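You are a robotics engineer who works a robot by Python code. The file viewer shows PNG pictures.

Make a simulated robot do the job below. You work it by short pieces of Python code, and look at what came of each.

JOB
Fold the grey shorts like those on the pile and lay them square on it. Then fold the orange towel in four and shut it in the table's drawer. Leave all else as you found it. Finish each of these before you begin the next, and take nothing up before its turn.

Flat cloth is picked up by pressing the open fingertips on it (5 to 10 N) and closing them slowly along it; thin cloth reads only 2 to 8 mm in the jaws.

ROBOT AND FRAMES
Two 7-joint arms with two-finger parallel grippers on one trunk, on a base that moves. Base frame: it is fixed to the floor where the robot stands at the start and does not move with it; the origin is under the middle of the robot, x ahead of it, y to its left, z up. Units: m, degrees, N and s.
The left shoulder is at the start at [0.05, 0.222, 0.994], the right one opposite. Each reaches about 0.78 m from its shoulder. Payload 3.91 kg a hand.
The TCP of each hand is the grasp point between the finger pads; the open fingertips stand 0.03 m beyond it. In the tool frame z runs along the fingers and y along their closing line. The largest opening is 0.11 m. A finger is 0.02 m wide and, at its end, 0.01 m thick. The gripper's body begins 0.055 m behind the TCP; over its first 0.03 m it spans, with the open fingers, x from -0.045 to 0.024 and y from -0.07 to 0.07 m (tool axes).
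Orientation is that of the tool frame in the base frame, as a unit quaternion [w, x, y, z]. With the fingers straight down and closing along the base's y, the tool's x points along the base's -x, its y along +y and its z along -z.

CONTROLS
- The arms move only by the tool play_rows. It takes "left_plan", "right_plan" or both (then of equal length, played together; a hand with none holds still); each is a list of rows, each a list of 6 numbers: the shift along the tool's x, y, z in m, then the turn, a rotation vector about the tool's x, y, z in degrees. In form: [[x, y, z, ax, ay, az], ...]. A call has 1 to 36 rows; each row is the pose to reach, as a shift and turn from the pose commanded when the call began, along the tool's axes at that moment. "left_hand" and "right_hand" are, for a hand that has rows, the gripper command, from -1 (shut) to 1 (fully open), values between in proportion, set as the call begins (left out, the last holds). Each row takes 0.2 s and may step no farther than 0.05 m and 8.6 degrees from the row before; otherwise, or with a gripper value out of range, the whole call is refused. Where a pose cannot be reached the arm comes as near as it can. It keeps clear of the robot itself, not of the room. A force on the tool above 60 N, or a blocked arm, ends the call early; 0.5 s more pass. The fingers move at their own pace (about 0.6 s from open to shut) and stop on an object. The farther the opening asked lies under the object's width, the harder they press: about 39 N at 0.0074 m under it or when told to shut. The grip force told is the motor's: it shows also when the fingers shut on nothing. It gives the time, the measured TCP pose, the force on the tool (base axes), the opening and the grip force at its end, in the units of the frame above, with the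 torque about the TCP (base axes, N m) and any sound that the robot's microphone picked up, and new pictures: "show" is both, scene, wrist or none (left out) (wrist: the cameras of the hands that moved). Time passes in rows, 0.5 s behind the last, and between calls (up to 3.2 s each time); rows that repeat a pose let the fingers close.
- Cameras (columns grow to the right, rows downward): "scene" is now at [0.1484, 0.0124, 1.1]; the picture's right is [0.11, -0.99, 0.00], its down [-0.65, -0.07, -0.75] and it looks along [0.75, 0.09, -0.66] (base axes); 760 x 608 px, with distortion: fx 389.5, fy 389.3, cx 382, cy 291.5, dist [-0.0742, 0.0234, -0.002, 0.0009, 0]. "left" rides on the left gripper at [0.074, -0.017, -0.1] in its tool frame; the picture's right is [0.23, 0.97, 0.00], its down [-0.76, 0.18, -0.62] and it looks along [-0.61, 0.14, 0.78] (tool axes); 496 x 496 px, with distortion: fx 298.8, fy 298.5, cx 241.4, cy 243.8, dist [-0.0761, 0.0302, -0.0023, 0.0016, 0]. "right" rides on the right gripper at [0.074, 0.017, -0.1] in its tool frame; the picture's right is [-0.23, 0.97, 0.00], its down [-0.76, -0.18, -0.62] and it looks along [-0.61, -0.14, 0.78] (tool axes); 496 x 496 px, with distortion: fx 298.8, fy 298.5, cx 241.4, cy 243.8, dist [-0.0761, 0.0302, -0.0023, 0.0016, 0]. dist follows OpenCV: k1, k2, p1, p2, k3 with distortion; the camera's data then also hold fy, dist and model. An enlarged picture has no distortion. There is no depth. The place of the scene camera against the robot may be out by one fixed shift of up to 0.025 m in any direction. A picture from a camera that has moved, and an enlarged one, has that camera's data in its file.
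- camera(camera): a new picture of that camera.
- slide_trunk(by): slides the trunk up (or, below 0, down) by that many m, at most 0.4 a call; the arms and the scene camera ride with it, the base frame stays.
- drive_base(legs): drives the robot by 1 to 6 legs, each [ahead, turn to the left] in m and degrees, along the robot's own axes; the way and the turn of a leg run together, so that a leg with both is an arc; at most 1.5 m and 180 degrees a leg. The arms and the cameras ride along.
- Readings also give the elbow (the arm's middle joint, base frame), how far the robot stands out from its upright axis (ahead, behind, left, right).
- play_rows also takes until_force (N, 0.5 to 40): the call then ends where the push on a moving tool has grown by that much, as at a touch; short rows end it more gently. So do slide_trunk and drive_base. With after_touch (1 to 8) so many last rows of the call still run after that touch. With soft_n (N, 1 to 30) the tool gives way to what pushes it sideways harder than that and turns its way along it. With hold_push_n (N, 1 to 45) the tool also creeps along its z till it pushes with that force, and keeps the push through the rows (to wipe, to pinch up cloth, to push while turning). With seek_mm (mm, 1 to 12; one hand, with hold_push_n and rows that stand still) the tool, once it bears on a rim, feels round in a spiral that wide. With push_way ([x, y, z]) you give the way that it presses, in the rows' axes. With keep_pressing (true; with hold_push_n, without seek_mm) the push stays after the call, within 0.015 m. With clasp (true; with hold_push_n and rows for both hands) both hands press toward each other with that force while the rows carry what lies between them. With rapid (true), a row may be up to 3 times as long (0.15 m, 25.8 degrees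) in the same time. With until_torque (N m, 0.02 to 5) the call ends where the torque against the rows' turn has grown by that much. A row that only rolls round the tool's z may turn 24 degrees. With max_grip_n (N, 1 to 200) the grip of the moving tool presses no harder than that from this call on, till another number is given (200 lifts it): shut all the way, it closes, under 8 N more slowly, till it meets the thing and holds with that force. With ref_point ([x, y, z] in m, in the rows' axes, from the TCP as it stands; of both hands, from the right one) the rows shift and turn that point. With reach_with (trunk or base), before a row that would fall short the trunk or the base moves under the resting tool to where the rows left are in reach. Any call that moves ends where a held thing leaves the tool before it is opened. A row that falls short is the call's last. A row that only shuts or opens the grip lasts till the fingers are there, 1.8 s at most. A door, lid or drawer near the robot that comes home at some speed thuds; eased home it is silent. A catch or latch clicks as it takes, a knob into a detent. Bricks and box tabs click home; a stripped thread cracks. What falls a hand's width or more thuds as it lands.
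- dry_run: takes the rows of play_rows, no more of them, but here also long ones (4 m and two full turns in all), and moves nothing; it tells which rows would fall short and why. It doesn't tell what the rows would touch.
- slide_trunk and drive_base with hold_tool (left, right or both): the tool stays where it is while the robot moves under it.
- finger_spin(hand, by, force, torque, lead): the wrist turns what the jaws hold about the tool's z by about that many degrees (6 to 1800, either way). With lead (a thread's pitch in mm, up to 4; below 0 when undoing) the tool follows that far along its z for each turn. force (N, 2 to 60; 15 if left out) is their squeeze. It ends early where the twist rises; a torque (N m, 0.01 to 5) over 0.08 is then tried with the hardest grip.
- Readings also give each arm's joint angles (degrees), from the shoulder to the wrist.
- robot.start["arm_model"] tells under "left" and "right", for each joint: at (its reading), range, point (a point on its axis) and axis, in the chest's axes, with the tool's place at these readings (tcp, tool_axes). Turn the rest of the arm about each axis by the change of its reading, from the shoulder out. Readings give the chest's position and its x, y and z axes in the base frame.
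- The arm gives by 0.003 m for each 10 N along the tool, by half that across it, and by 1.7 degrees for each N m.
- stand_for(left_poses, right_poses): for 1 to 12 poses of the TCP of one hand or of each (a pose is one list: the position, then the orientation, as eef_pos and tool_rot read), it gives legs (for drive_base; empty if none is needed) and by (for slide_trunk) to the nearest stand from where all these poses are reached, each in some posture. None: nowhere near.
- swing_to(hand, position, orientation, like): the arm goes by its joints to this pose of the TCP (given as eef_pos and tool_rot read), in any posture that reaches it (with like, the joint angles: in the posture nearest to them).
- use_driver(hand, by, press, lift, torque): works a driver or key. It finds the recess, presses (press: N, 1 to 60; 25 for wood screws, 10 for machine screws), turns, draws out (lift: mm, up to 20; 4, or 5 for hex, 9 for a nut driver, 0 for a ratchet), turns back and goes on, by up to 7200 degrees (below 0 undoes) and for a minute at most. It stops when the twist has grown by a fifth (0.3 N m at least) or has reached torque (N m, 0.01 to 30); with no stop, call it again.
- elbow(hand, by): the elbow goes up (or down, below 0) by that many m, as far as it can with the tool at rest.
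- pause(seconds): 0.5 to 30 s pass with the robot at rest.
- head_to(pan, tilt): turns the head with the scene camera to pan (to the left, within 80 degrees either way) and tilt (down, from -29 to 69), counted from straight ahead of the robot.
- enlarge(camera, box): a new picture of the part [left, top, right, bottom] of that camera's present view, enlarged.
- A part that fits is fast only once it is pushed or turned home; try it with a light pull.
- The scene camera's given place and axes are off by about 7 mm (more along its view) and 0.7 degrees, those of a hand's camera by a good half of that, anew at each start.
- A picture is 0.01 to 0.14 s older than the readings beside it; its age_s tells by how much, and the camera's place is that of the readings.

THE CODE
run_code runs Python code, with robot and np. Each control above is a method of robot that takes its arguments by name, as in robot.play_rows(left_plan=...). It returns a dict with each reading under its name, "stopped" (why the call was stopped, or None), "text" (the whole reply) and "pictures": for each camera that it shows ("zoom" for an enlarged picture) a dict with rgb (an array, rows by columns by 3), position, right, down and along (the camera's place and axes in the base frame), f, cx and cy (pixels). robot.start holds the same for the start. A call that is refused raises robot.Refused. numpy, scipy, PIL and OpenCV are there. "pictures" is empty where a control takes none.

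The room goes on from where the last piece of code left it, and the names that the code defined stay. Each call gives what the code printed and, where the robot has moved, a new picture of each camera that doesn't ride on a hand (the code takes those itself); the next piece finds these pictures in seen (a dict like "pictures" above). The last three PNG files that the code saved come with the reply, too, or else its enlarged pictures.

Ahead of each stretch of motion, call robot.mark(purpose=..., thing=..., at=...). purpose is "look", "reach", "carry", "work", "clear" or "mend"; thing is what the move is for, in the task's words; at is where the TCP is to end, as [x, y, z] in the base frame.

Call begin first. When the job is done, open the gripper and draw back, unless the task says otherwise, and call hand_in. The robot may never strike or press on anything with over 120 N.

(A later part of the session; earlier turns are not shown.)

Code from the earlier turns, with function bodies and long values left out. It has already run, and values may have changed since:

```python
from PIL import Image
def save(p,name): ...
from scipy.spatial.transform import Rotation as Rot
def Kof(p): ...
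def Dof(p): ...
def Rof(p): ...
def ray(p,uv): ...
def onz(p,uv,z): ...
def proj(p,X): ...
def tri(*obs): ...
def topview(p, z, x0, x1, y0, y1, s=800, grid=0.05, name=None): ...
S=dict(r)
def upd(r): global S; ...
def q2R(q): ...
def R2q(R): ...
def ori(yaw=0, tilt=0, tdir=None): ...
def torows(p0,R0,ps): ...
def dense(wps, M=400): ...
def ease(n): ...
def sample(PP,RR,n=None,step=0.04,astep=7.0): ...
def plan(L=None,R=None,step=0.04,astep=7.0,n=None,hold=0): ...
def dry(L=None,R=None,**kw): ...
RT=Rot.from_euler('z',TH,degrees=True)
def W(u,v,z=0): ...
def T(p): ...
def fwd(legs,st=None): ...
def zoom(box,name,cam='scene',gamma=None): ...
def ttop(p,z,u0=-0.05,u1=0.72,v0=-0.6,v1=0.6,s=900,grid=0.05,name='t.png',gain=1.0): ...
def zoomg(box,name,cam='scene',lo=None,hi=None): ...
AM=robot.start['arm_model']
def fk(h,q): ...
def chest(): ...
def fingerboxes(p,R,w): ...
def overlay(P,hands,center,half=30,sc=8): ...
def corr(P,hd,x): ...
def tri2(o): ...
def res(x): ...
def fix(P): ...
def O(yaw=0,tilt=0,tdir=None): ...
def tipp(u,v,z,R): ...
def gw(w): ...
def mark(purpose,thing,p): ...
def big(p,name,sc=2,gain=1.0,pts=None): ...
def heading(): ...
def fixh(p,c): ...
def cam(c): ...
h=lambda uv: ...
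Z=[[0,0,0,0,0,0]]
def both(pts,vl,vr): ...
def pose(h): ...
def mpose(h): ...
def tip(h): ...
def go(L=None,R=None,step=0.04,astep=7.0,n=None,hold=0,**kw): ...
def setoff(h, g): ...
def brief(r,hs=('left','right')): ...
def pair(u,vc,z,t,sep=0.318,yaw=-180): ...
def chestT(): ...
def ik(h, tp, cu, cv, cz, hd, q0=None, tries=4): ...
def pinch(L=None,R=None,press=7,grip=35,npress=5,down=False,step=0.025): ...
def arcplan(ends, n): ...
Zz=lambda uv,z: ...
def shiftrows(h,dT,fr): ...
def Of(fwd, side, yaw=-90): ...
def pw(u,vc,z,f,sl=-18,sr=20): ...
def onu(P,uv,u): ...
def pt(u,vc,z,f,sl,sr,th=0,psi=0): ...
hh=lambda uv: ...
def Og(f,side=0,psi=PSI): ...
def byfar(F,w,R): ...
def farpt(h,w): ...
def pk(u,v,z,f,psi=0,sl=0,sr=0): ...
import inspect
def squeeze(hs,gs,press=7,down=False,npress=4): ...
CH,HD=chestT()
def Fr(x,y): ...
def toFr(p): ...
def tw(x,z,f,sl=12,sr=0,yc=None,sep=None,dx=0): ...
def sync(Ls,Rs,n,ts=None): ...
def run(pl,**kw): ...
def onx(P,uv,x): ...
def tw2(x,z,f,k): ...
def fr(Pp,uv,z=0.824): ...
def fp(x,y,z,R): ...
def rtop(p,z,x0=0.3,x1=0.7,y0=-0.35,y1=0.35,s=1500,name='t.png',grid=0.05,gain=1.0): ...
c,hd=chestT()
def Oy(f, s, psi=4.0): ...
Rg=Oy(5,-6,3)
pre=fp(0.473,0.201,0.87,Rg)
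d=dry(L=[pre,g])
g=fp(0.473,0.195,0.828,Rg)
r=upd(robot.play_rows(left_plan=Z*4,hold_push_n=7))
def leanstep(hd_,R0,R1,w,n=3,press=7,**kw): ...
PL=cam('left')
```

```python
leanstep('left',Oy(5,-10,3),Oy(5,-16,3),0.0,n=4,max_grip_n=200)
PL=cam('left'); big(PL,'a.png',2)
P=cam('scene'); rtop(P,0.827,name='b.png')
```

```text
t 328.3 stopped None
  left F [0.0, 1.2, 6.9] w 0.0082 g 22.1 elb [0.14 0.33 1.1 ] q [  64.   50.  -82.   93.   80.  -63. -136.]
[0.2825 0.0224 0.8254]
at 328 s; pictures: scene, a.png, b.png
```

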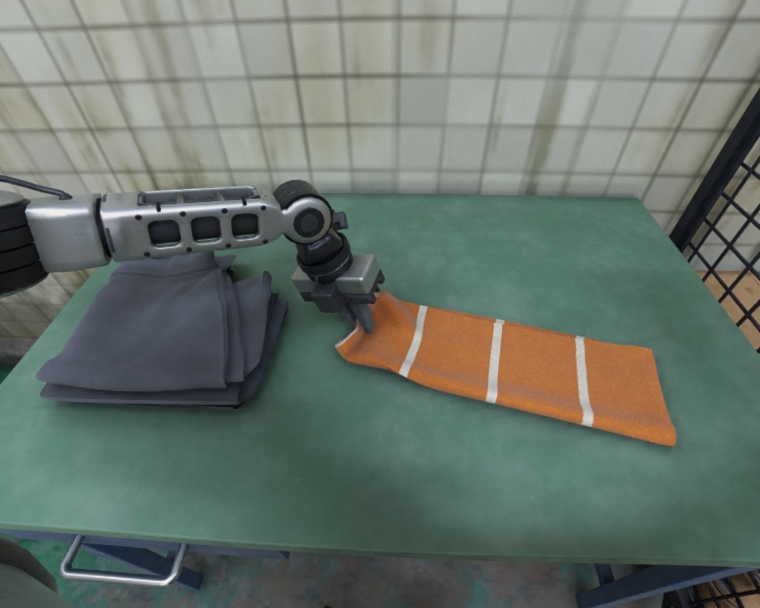

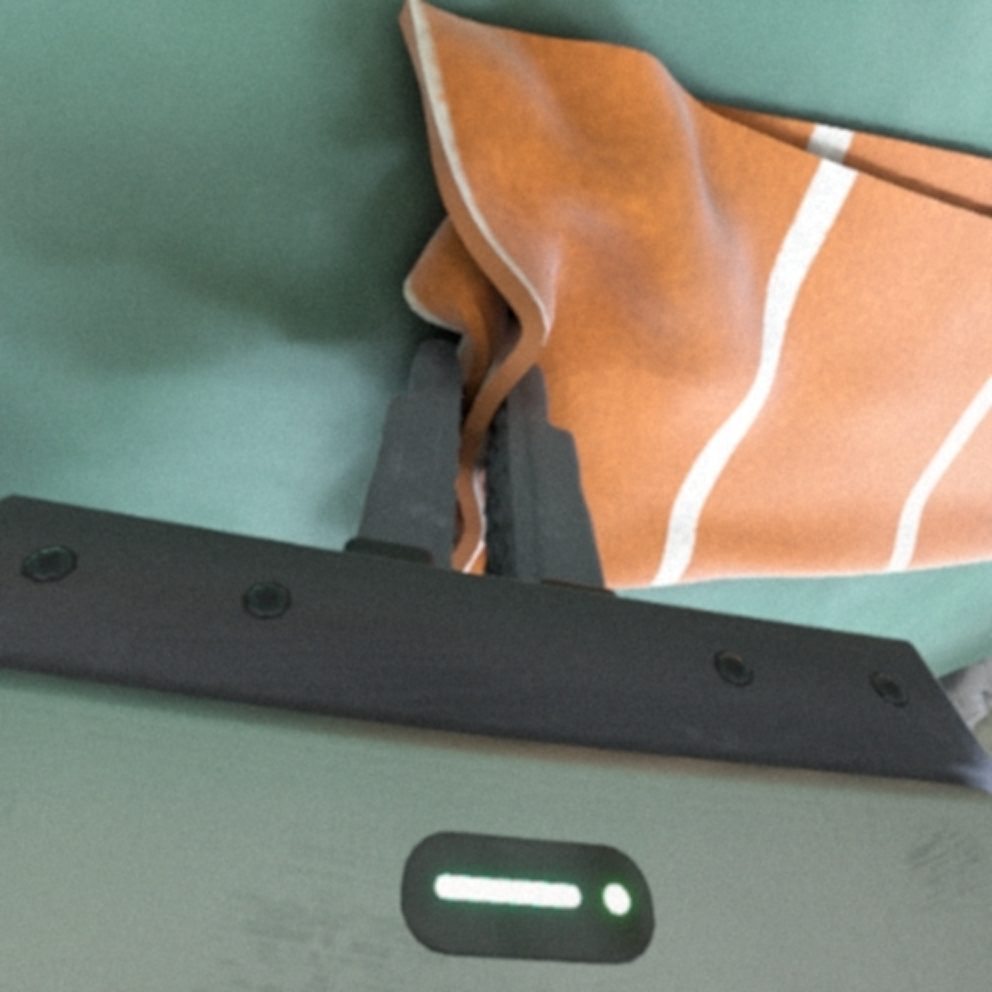

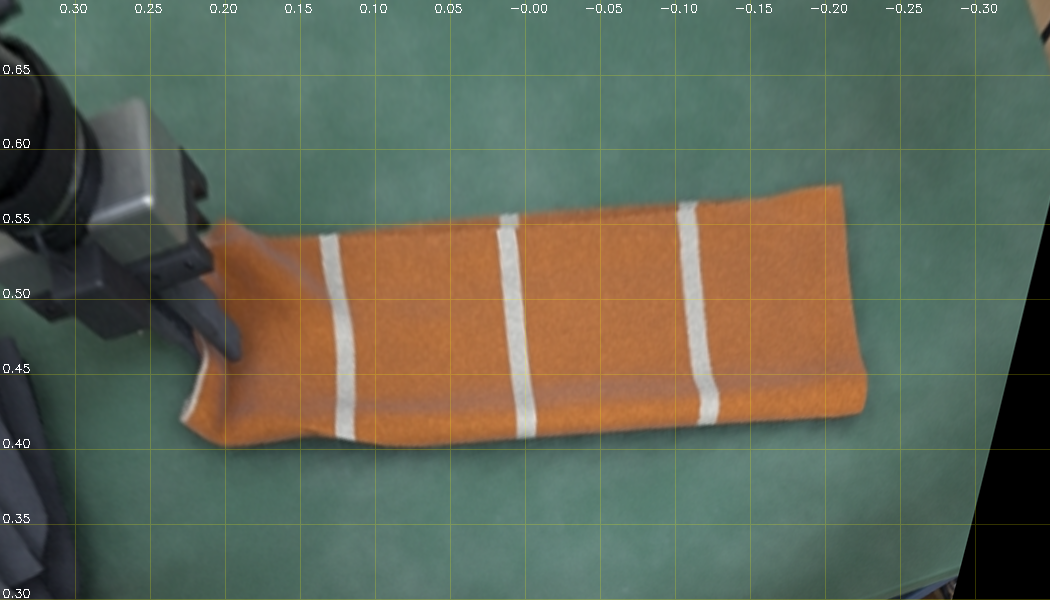

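```python
setoff('left',fp(0.473,0.195,0.825,Oy(5,-16,3)))
path=[(0.474,0.185,0.87,5,-14),(0.478,0.13,0.95,10,-10),(0.484,0.03,0.995,15,-10),(0.49,-0.06,0.98,20,-12)]
rest=[(0.495,-0.14,0.93,22,-14),(0.498,-0.178,0.875,22,-14),(0.499,-0.195,0.845,22,-14)]
wp=lambda q: fp(q[0],q[1],q[2],Oy(q[3],q[4],3.5))
d=dry(L=[wp(q) for q in path+rest])
if 'every row' in d['text']:
    mark('work','orange towel: second fold, end on end',wp(rest[-1])[0])
    go(L=[wp(q) for q in path],step=0.03)
    PL=cam('left'); big(PL,'a.png',2)
    P=cam('scene'); big(P,'b.png',1.5)
```

```text
every row is in reach
t 331.6 stopped None
  left F [0.0, 0.4, 0.7] w 0.007 g 17.5 elb [0.18 0.13 1.16] q [ 84.  11. -84.  91.  66. -81. -98.]
  tips [array([ 0.2101, -0.2223,  0.9802])]
at 332 s; pictures: scene, a.png, b.png
```

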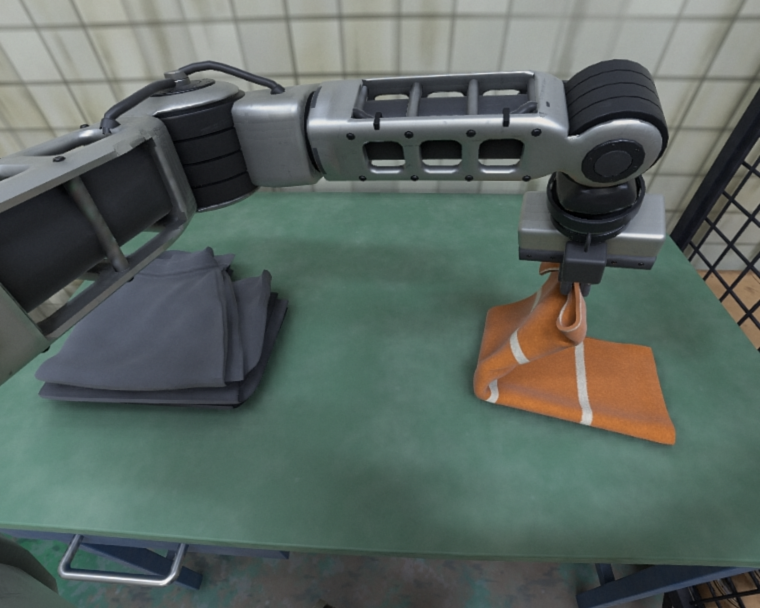

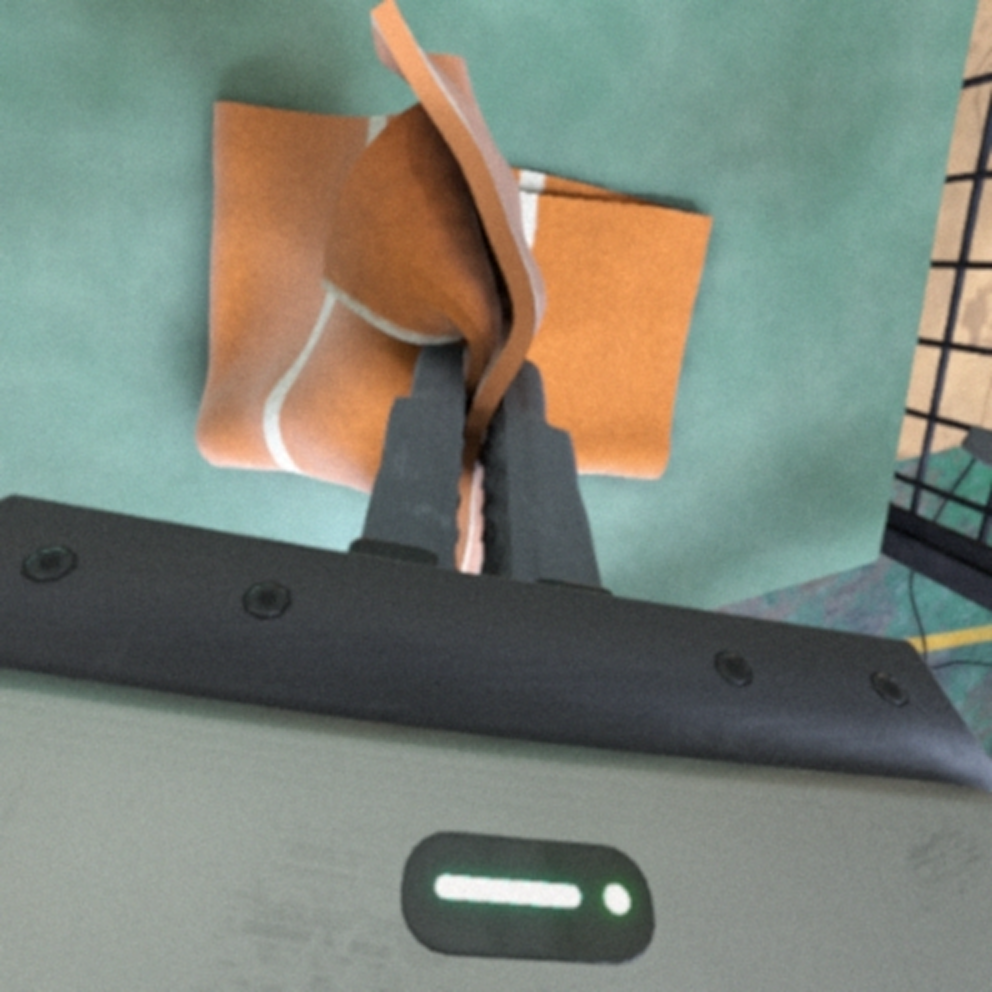

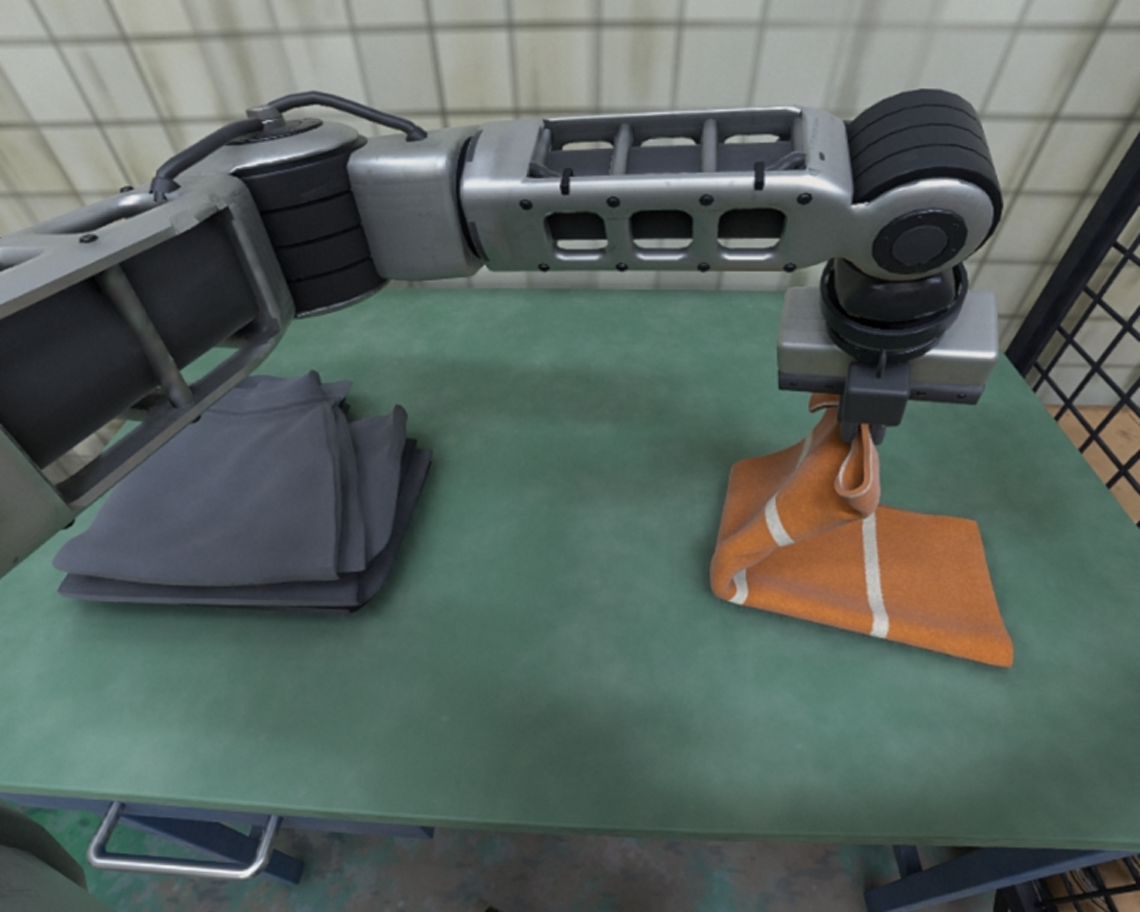

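```python
go(L=[wp(q) for q in rest[:2]],step=0.028)
PL=cam('left'); big(PL,'a.png',2)
P=cam('scene'); big(P,'b.png',1.5)
PR=cam('right'); big(PR,'c.png',2)
```

```text
t 334.1 stopped None
  left F [0.3, 0.8, -0.2] w 0.007 g 17.7 elb [0.13 0.02 1.1 ] q [ 74. -12. -91.  63.  55. -67. -98.]
  tips [array([ 0.1774, -0.3353,  0.8747])]
at 334 s; pictures: scene, a.png, b.png, c.png
```

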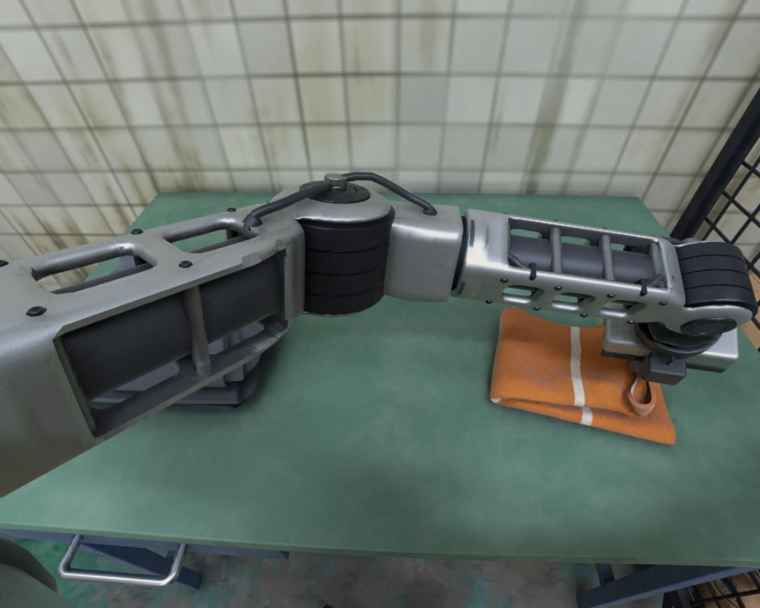

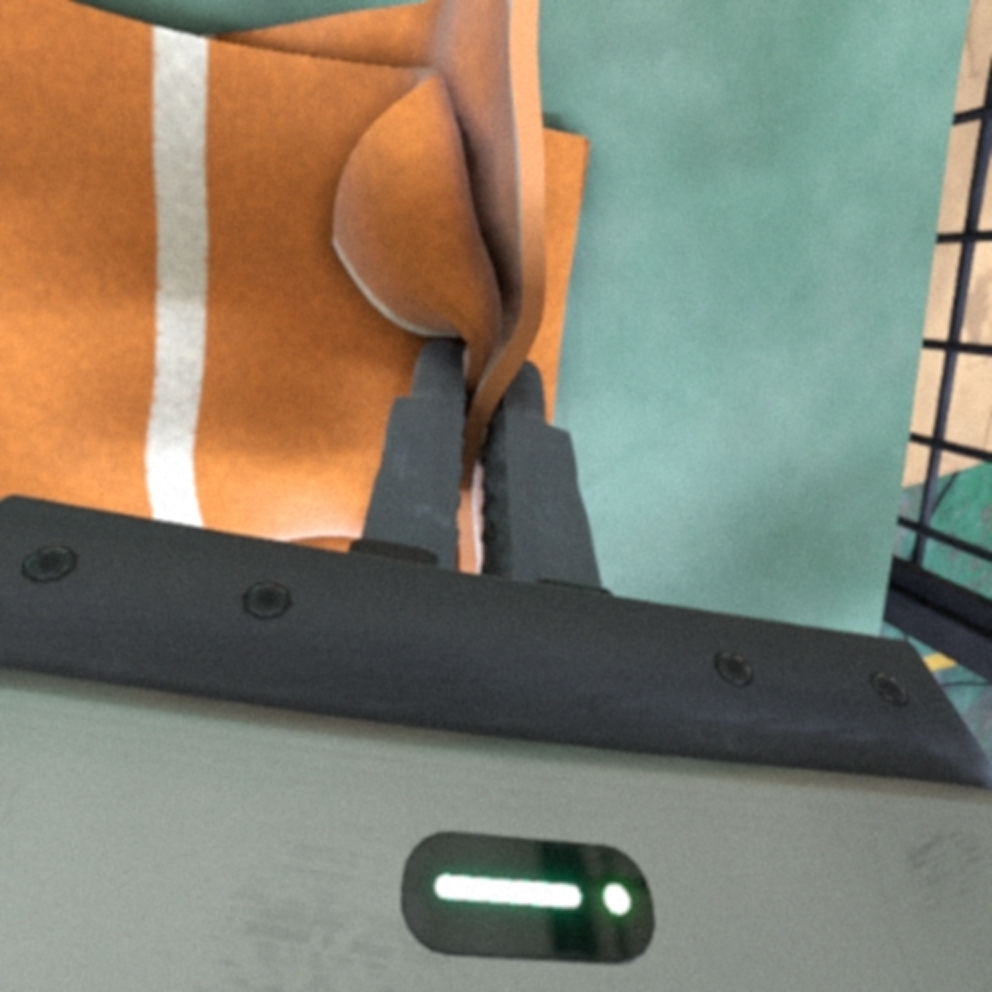

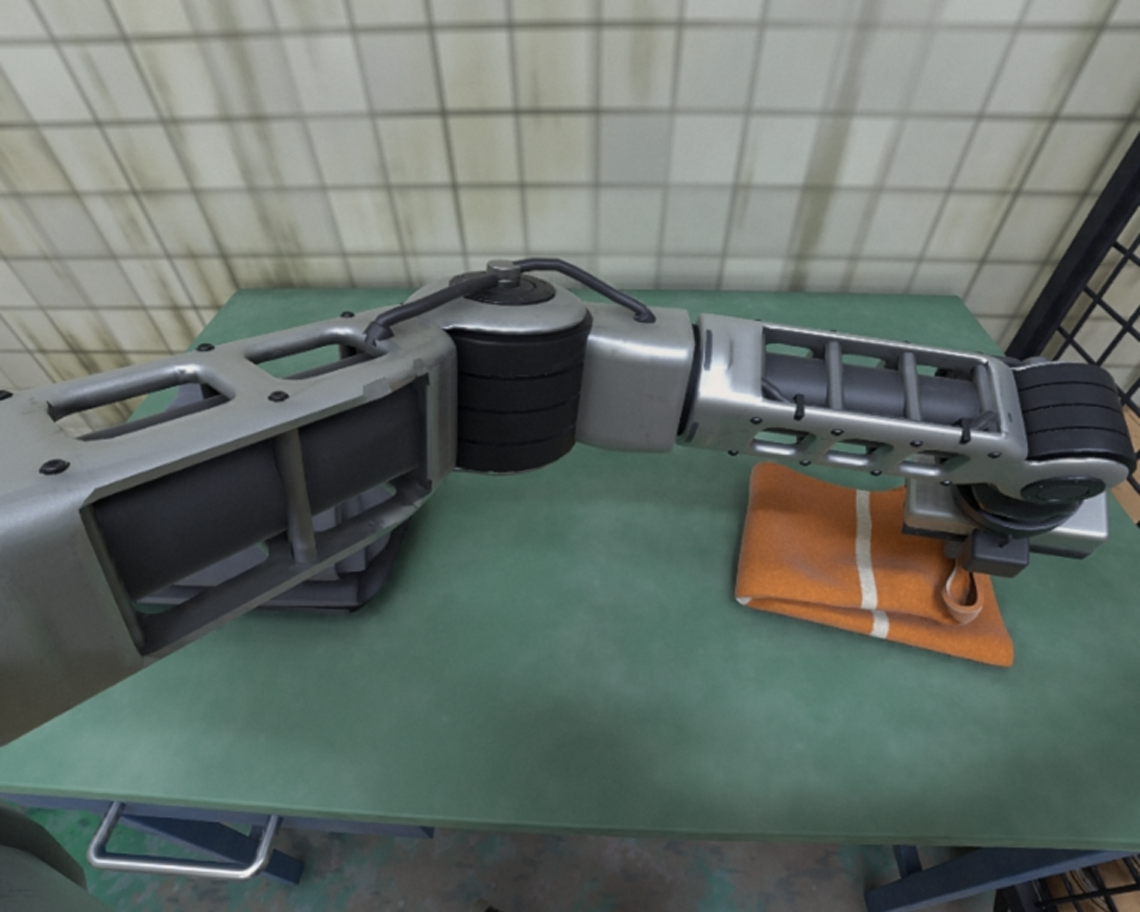

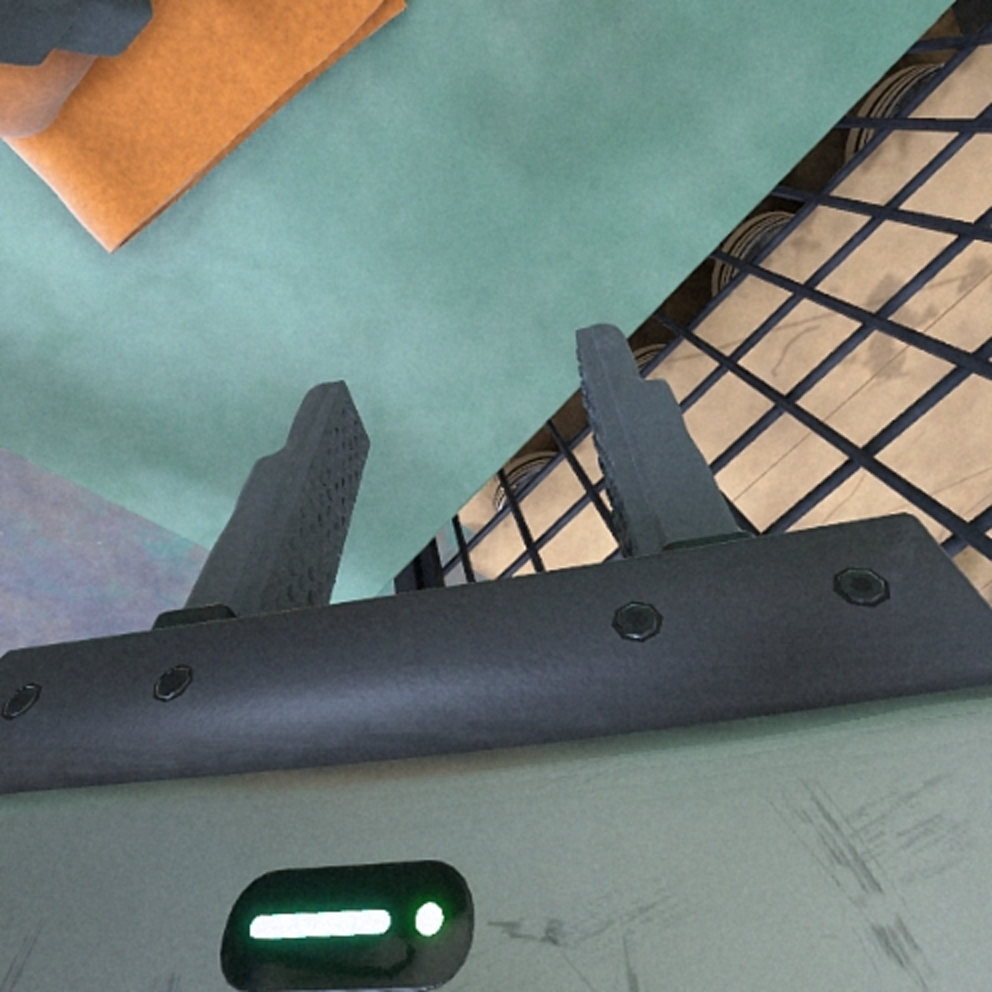

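```python
for uv,z in [((869,608),0.842),((879,636),0.824),((862,489),0.84),((760,463),0.84),((737,598),0.83),((1012,665),0.825)]: print('S',uv,fr(P,hh(uv),z))
for uv,z in [((180,32),0.84),((175,525),0.845),((588,138),0.827),((555,425),0.827)]: print('L',uv,fr(PL,h(uv),z))
X,e=tri2([(PL,h((180,32))),(P,hh((862,489)))]); print(toFr(T(X)),X[2],e)
X,e=tri2([(PR,h((15,137))),(P,hh((963,623)))]); print(toFr(T(X)),X[2],e)
print(toFr(tip('left')))
```

```text
S (869, 608) [ 0.4316 -0.1063]
S (879, 636) [ 0.4197 -0.121 ]
S (862, 489) [ 0.5678 -0.0956]
S (760, 463) [0.5678 0.0057]
S (737, 598) [ 0.4109 -0.0011]
S (1012, 665) [ 0.429  -0.2253]
L (180, 32) [ 0.5687 -0.1009]
L (175, 525) [ 0.4453 -0.1064]
L (588, 138) [ 0.5769 -0.2161]
L (555, 425) [ 0.4845 -0.2259]
[ 0.5714 -0.0984] 0.8348546307606365 [-4.6446 -4.9226  0.9016  1.0012]
[ 0.4391 -0.1827] 0.8455326744447681 [-2.6983 -8.9848  3.0709  2.2484]
[ 0.4988 -0.1776]
at 334 s; pictures: none, as the robot has not moved
```

```python
a=[(0.495,-0.192,0.862,22,-15),(0.493,-0.200,0.846,22,-16)]
b=[(0.493,-0.214,0.847,22,-18),(0.493,-0.232,0.848,22,-21),(0.493,-0.244,0.858,22,-24)]
c_=[(0.49,-0.235,0.90,22,-22),(0.49,-0.16,0.95,20,-14),(0.48,-0.02,0.97,15,-10)]
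d=dry(L=[wp(q) for q in a+b+c_])
if 'every row' in d['text']:
    mark('work','orange towel: second fold, end on end',wp(a[-1])[0])
    go(L=[wp(q) for q in a],n=4)
    mark('clear','orange towel',wp(b[-1])[0])
    go(L=[wp(q) for q in b],n=5,left_hand=gw(0.03))
    go(L=[wp(q) for q in c_[:1]],n=3)
    PL=cam('left'); big(PL,'a.png',2)
    PR=cam('right'); big(PR,'c.png',2)
```

```text
every row is in reach
t 335.5 stopped None
  left F [-0.4, -0.3, 1.5] w 0.007 g 17.3 elb [0.11 0.01 1.09] q [ 70. -15. -93.  57.  53. -62. -99.]
  tips [array([ 0.1638, -0.354 ,  0.8462])]
t 337.0 stopped None
  left F [-0.1, -0.5, -0.9] w 0.03 g 0.1 elb [ 0.09 -0.    1.09] q [  69.  -19.  -90.   51.   53.  -55. -103.]
  tips [array([ 0.1493, -0.3957,  0.8582])]
t 338.0 stopped None
  left F [-0.8, -0.4, -1.5] w 0.03 g 0.0 elb [0.11 0.   1.11] q [  73.  -17.  -89.   59.   55.  -61. -100.]
  tips [array([ 0.1491, -0.3854,  0.8998])]
at 338 s; pictures: scene, a.png, c.png
```

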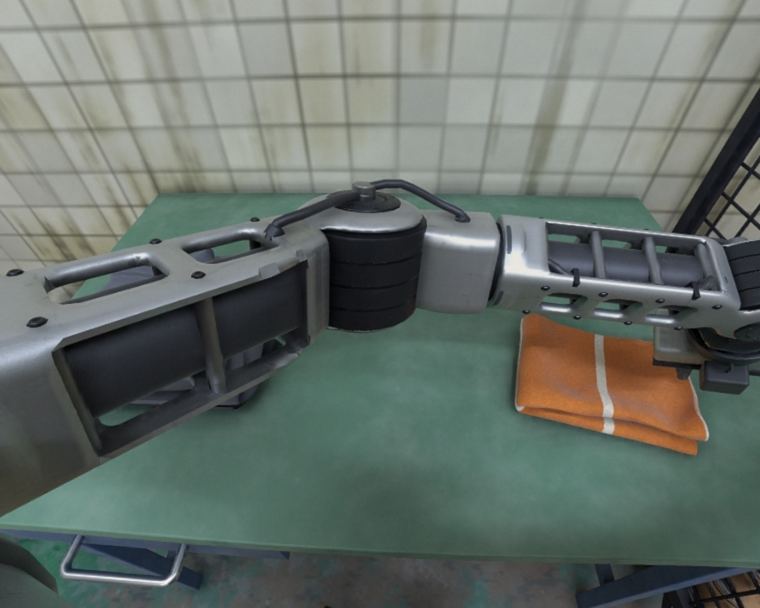

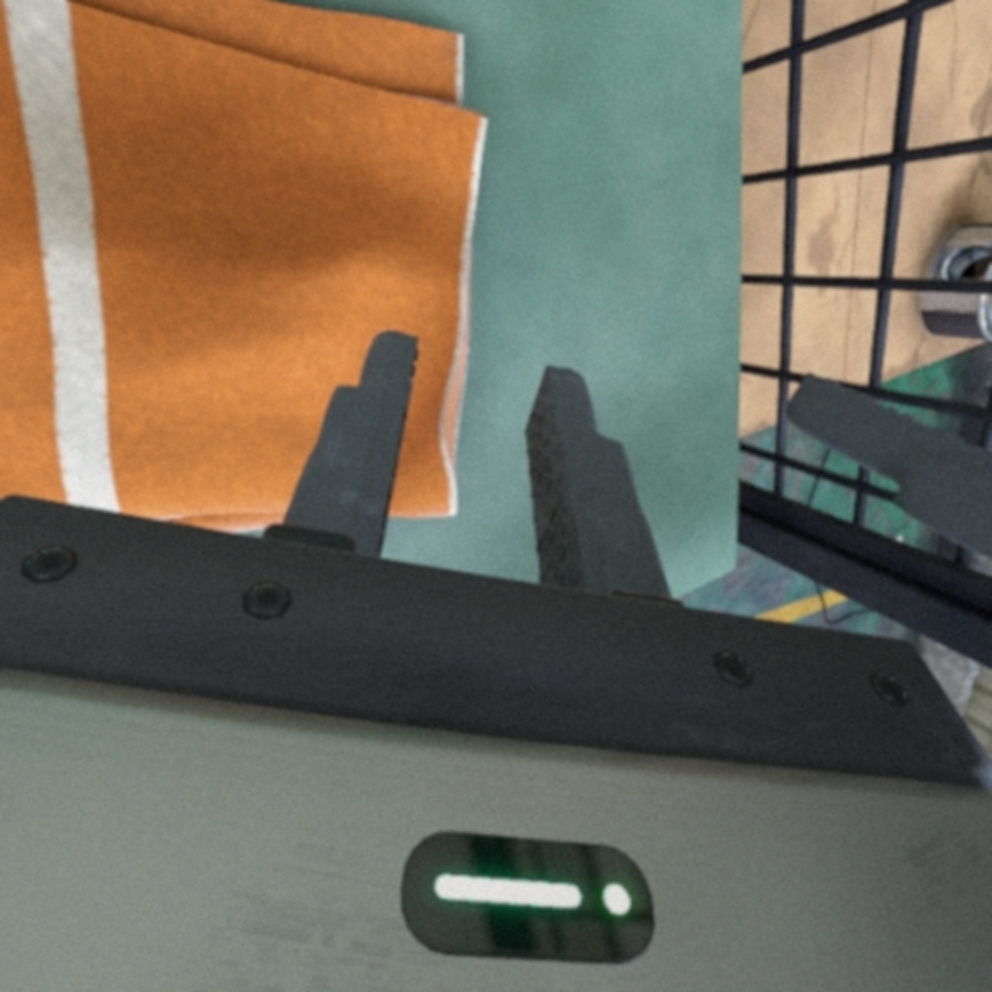

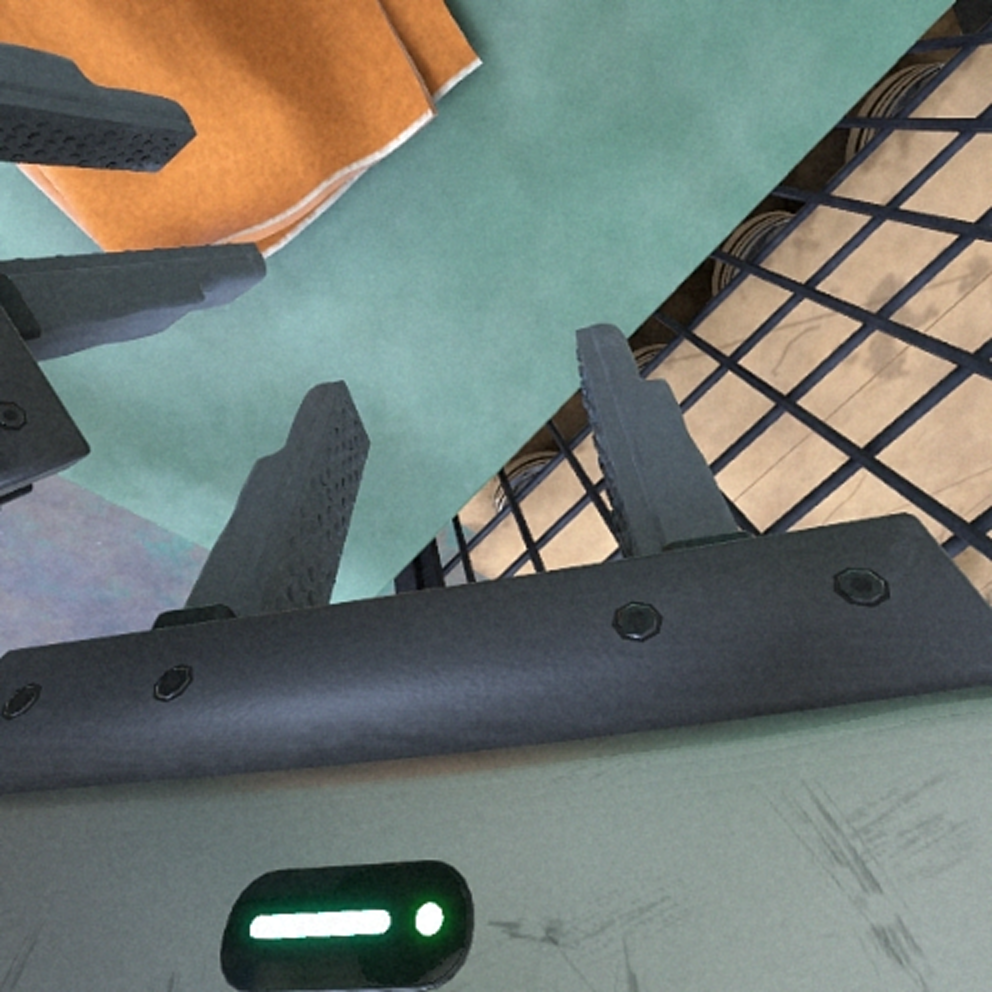

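```python
ws=[wp((0.49,-0.16,0.935,18,-18)),wp((0.485,-0.03,0.925,10,-14))]
d=dry(L=ws)
if 'every row' in d['text']:
    mark('reach','folded towel, its closed end',fp(0.485,-0.05,0.83,Oy(8,-14))[0])
    go(L=ws,left_hand=gw(0.065))
    PL=cam('left'); big(PL,'a.png',2)
    P=cam('scene'); rtop(P,0.832,0.3,0.7,-0.4,0.1,1800,name='b.png')
    print([ (k,v) for k,v in S.items() if 'stand' in k or 'trunk' in k])
```

```text
every row is in reach
t 339.8 stopped None
  left F [-0.9, -1.8, 1.0] w 0.0651 g 0.0 elb [0.18 0.16 1.12] q [  76.   16.  -83.   89.   71.  -77. -106.]
  tips [array([ 0.2167, -0.1925,  0.9249])]
[('trunk travel left (down, up)', [-0.432, 0.051]), ('stands out', [0.57, 0.29, 0.35, 0.52])]
at 340 s; pictures: scene, a.png, b.png
```

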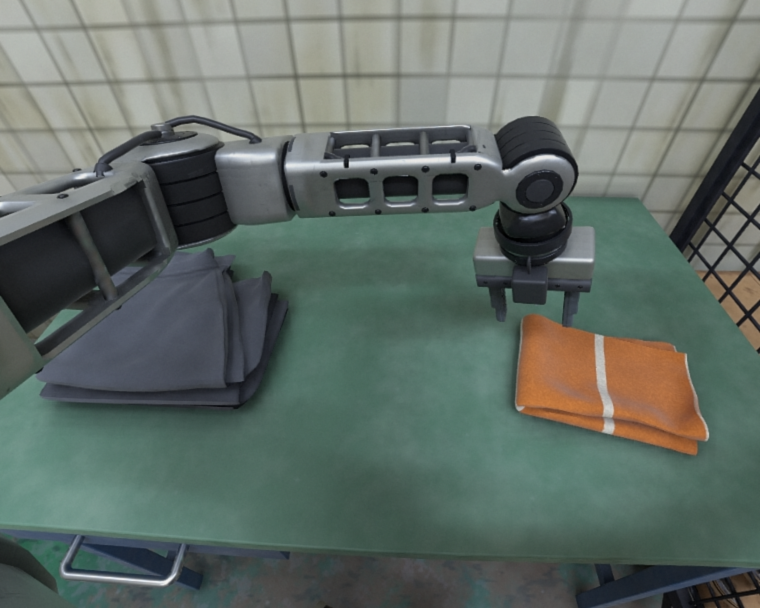

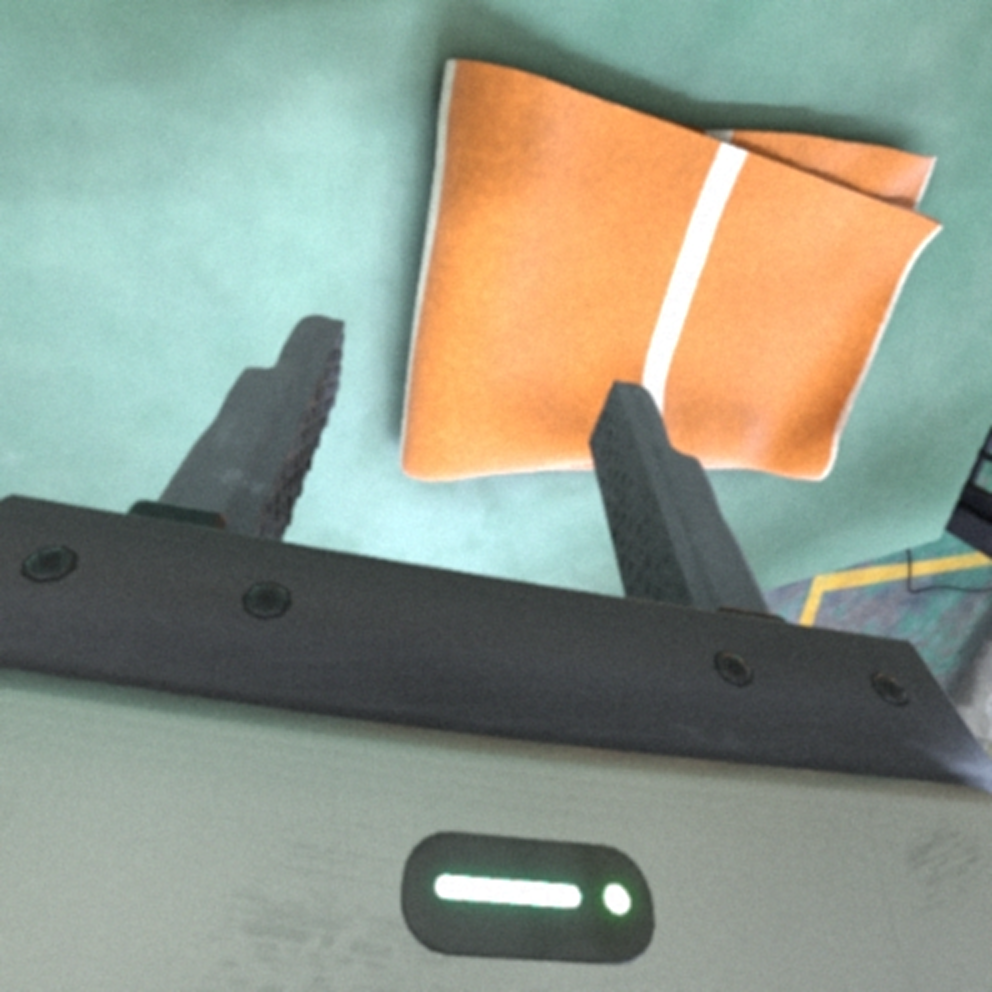

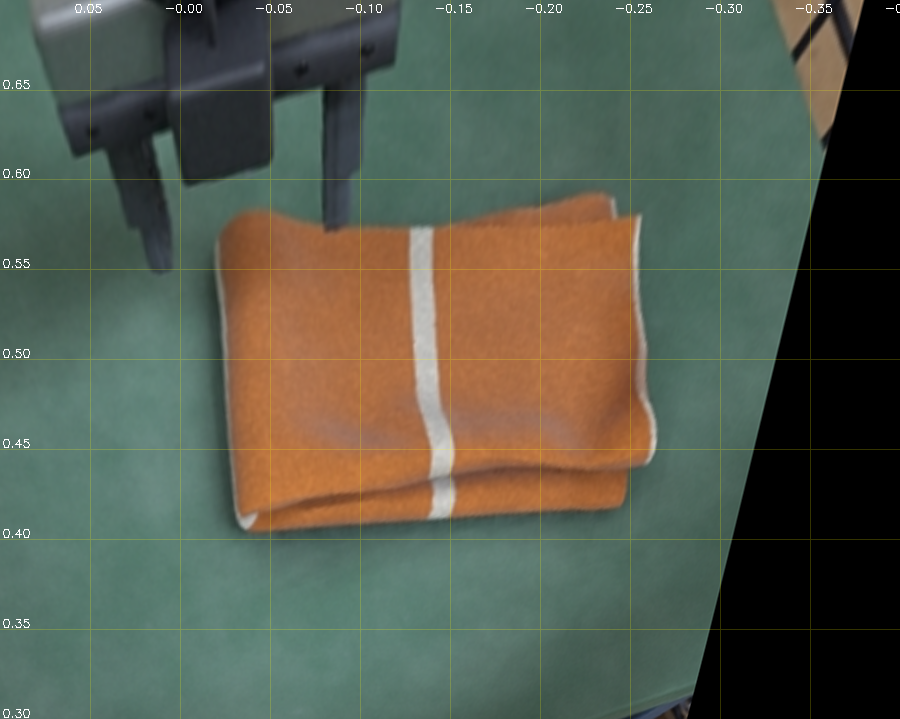

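```python
Rg=Oy(8,-12,3.5)
g=fp(0.487,-0.046,0.833,Rg)
mark('reach','folded towel, its closed end',g[0])
go(L=[fp(0.487,-0.043,0.875,Rg),g],step=0.028,left_hand=gw(0.06))
r=upd(robot.play_rows(left_plan=Z*4,hold_push_n=7)); brief(r,['left']); print(tip('left'))
leanstep('left',Rg,Oy(8,-19,3.5),0.035)
PL=cam('left'); big(PL,'a.png',2)
leanstep('left',Oy(8,-19,3.5),Oy(8,-26,3.5),0.0,n=4,max_grip_n=200)
PL=cam('left'); big(PL,'b.png',2)
z=zoom([470,280,730,480],'c.png')
```

```text
t 341.3 stopped None
  left F [0.5, -1.7, 1.3] w 0.0601 g 0.1 elb [0.17 0.13 1.08] q [  69.   10.  -87.   77.   66.  -70. -109.]
  tips [array([ 0.2111, -0.2076,  0.8332])]
t 342.2 stopped None
  left F [-0.4, 0.4, 5.7] w 0.0601 g 0.0 elb [0.16 0.13 1.08] q [  68.   10.  -88.   76.   66.  -70. -109.]
[ 0.2115 -0.2087  0.8294]
t 343.3 stopped None
  left F [-3.6, 1.8, 7.2] w 0.0351 g 0.2 elb [0.16 0.15 1.07] q [  66.   14.  -85.   79.   67.  -64. -112.]
[ 0.2113 -0.21    0.8301]
t 344.6 stopped None
  left F [-0.8, 1.1, 5.1] w 0.0101 g 37.7 elb [0.16 0.17 1.06] q [  63.   18.  -83.   81.   68.  -58. -116.]
[ 0.2122 -0.2108  0.8291]
at 345 s; pictures: scene, a.png, b.png, c.png
```

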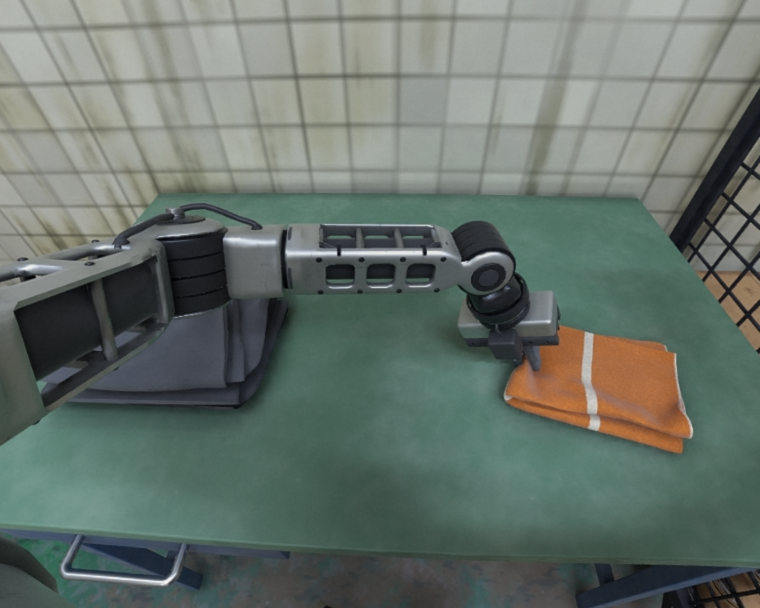

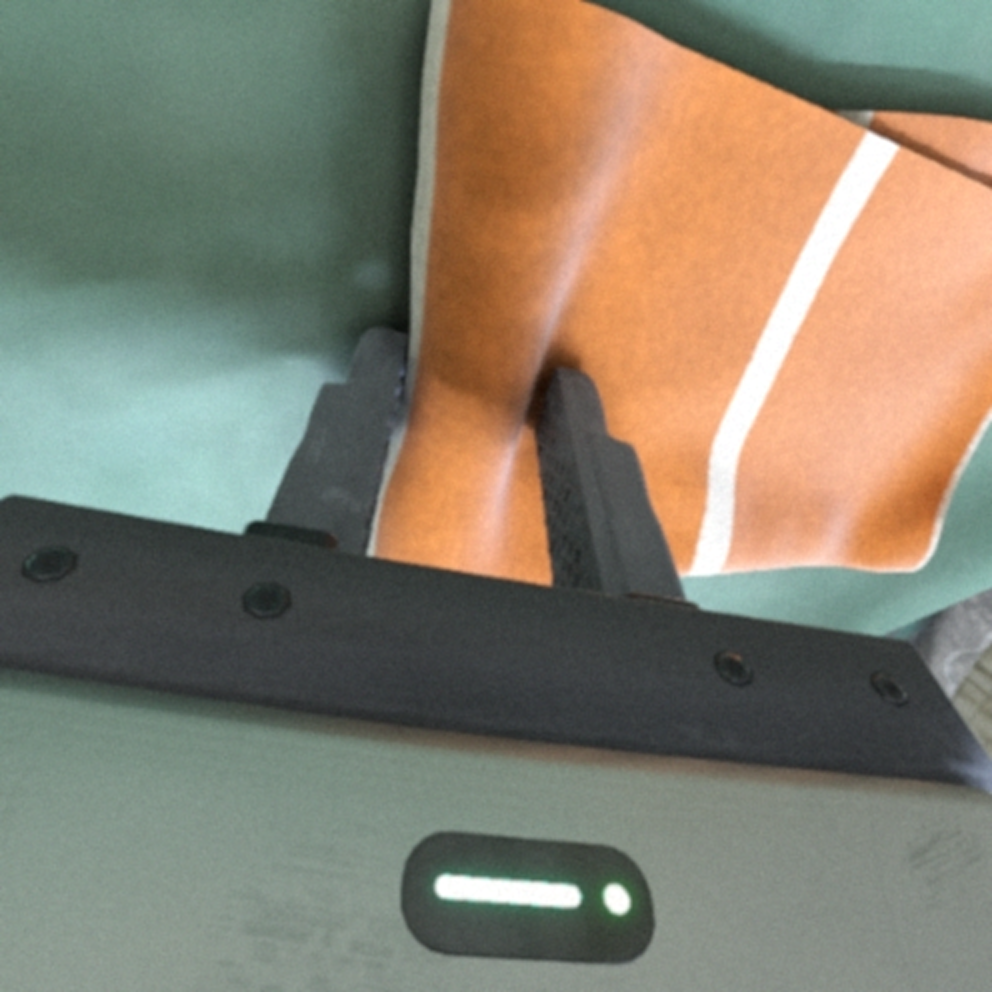

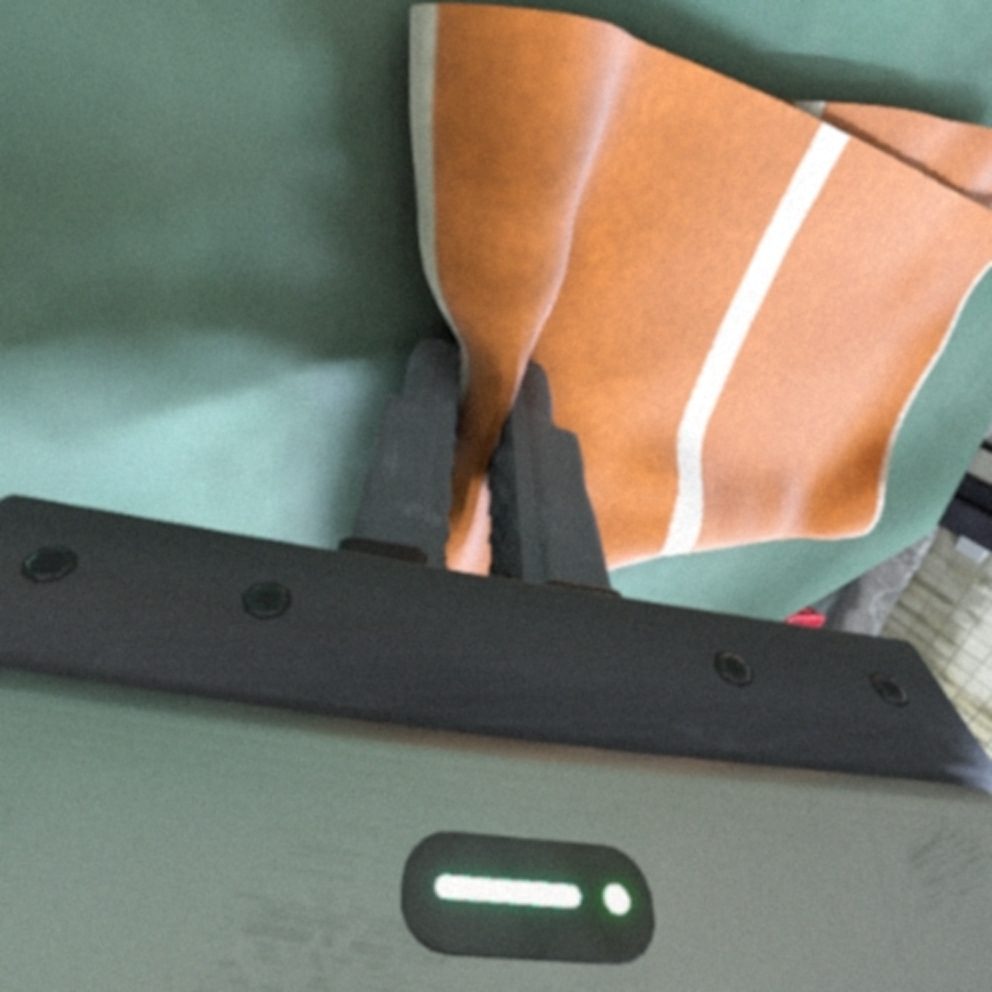

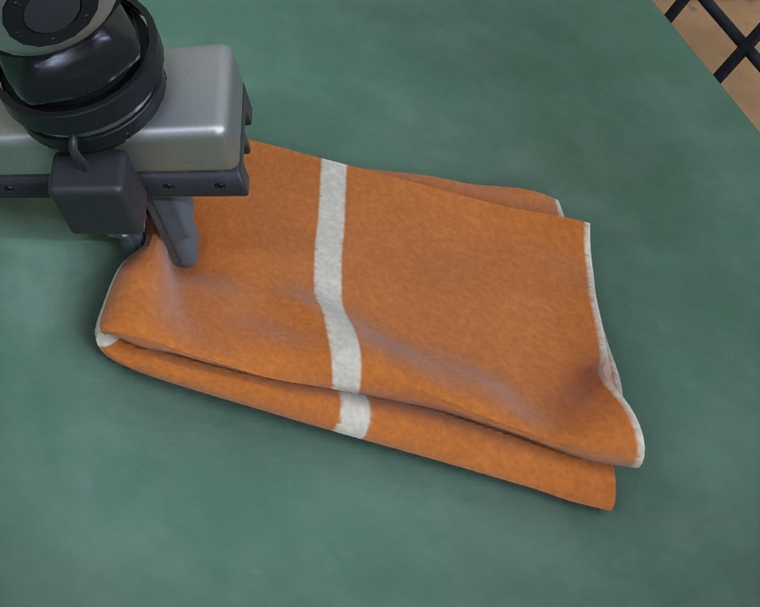

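```python
setoff('left',fp(0.487,-0.048,0.829,Oy(8,-26,3.5)))
q=[(0.487,-0.052,0.87,7,-26),(0.485,-0.07,0.96,5,-28),(0.478,-0.06,1.05,4,-30),(0.46,0.02,1.10,3,-32),(0.44,0.11,1.11,3,-32)]
d=dry(L=[wp(x) for x in q])
if 'every row' in d['text']:
    mark('carry','folded towel, to the drawer',wp(q[-1])[0])
    go(L=[wp(x) for x in q],step=0.03)
    P=cam('scene'); big(P,'a.png',1.5)
    PL=cam('left'); big(PL,'b.png',2)
print(robot.start['pictures'].keys())
Image.fromarray(np.asarray(robot.start['pictures']['scene']['rgb']).astype(np.uint8)).save('c.png')
```

```text
every row is in reach
t 348.7 stopped None
  left F [0.7, -0.8, -2.0] w 0.0094 g 34.7 elb [0.17 0.31 1.16] q [  81.   46.  -56.  105.  103.  -89. -118.]
  tips [array([ 0.2225, -0.0464,  1.1103])]
dict_keys(['scene', 'right', 'left'])
at 350 s; pictures: scene, a.png, b.png, c.png
```

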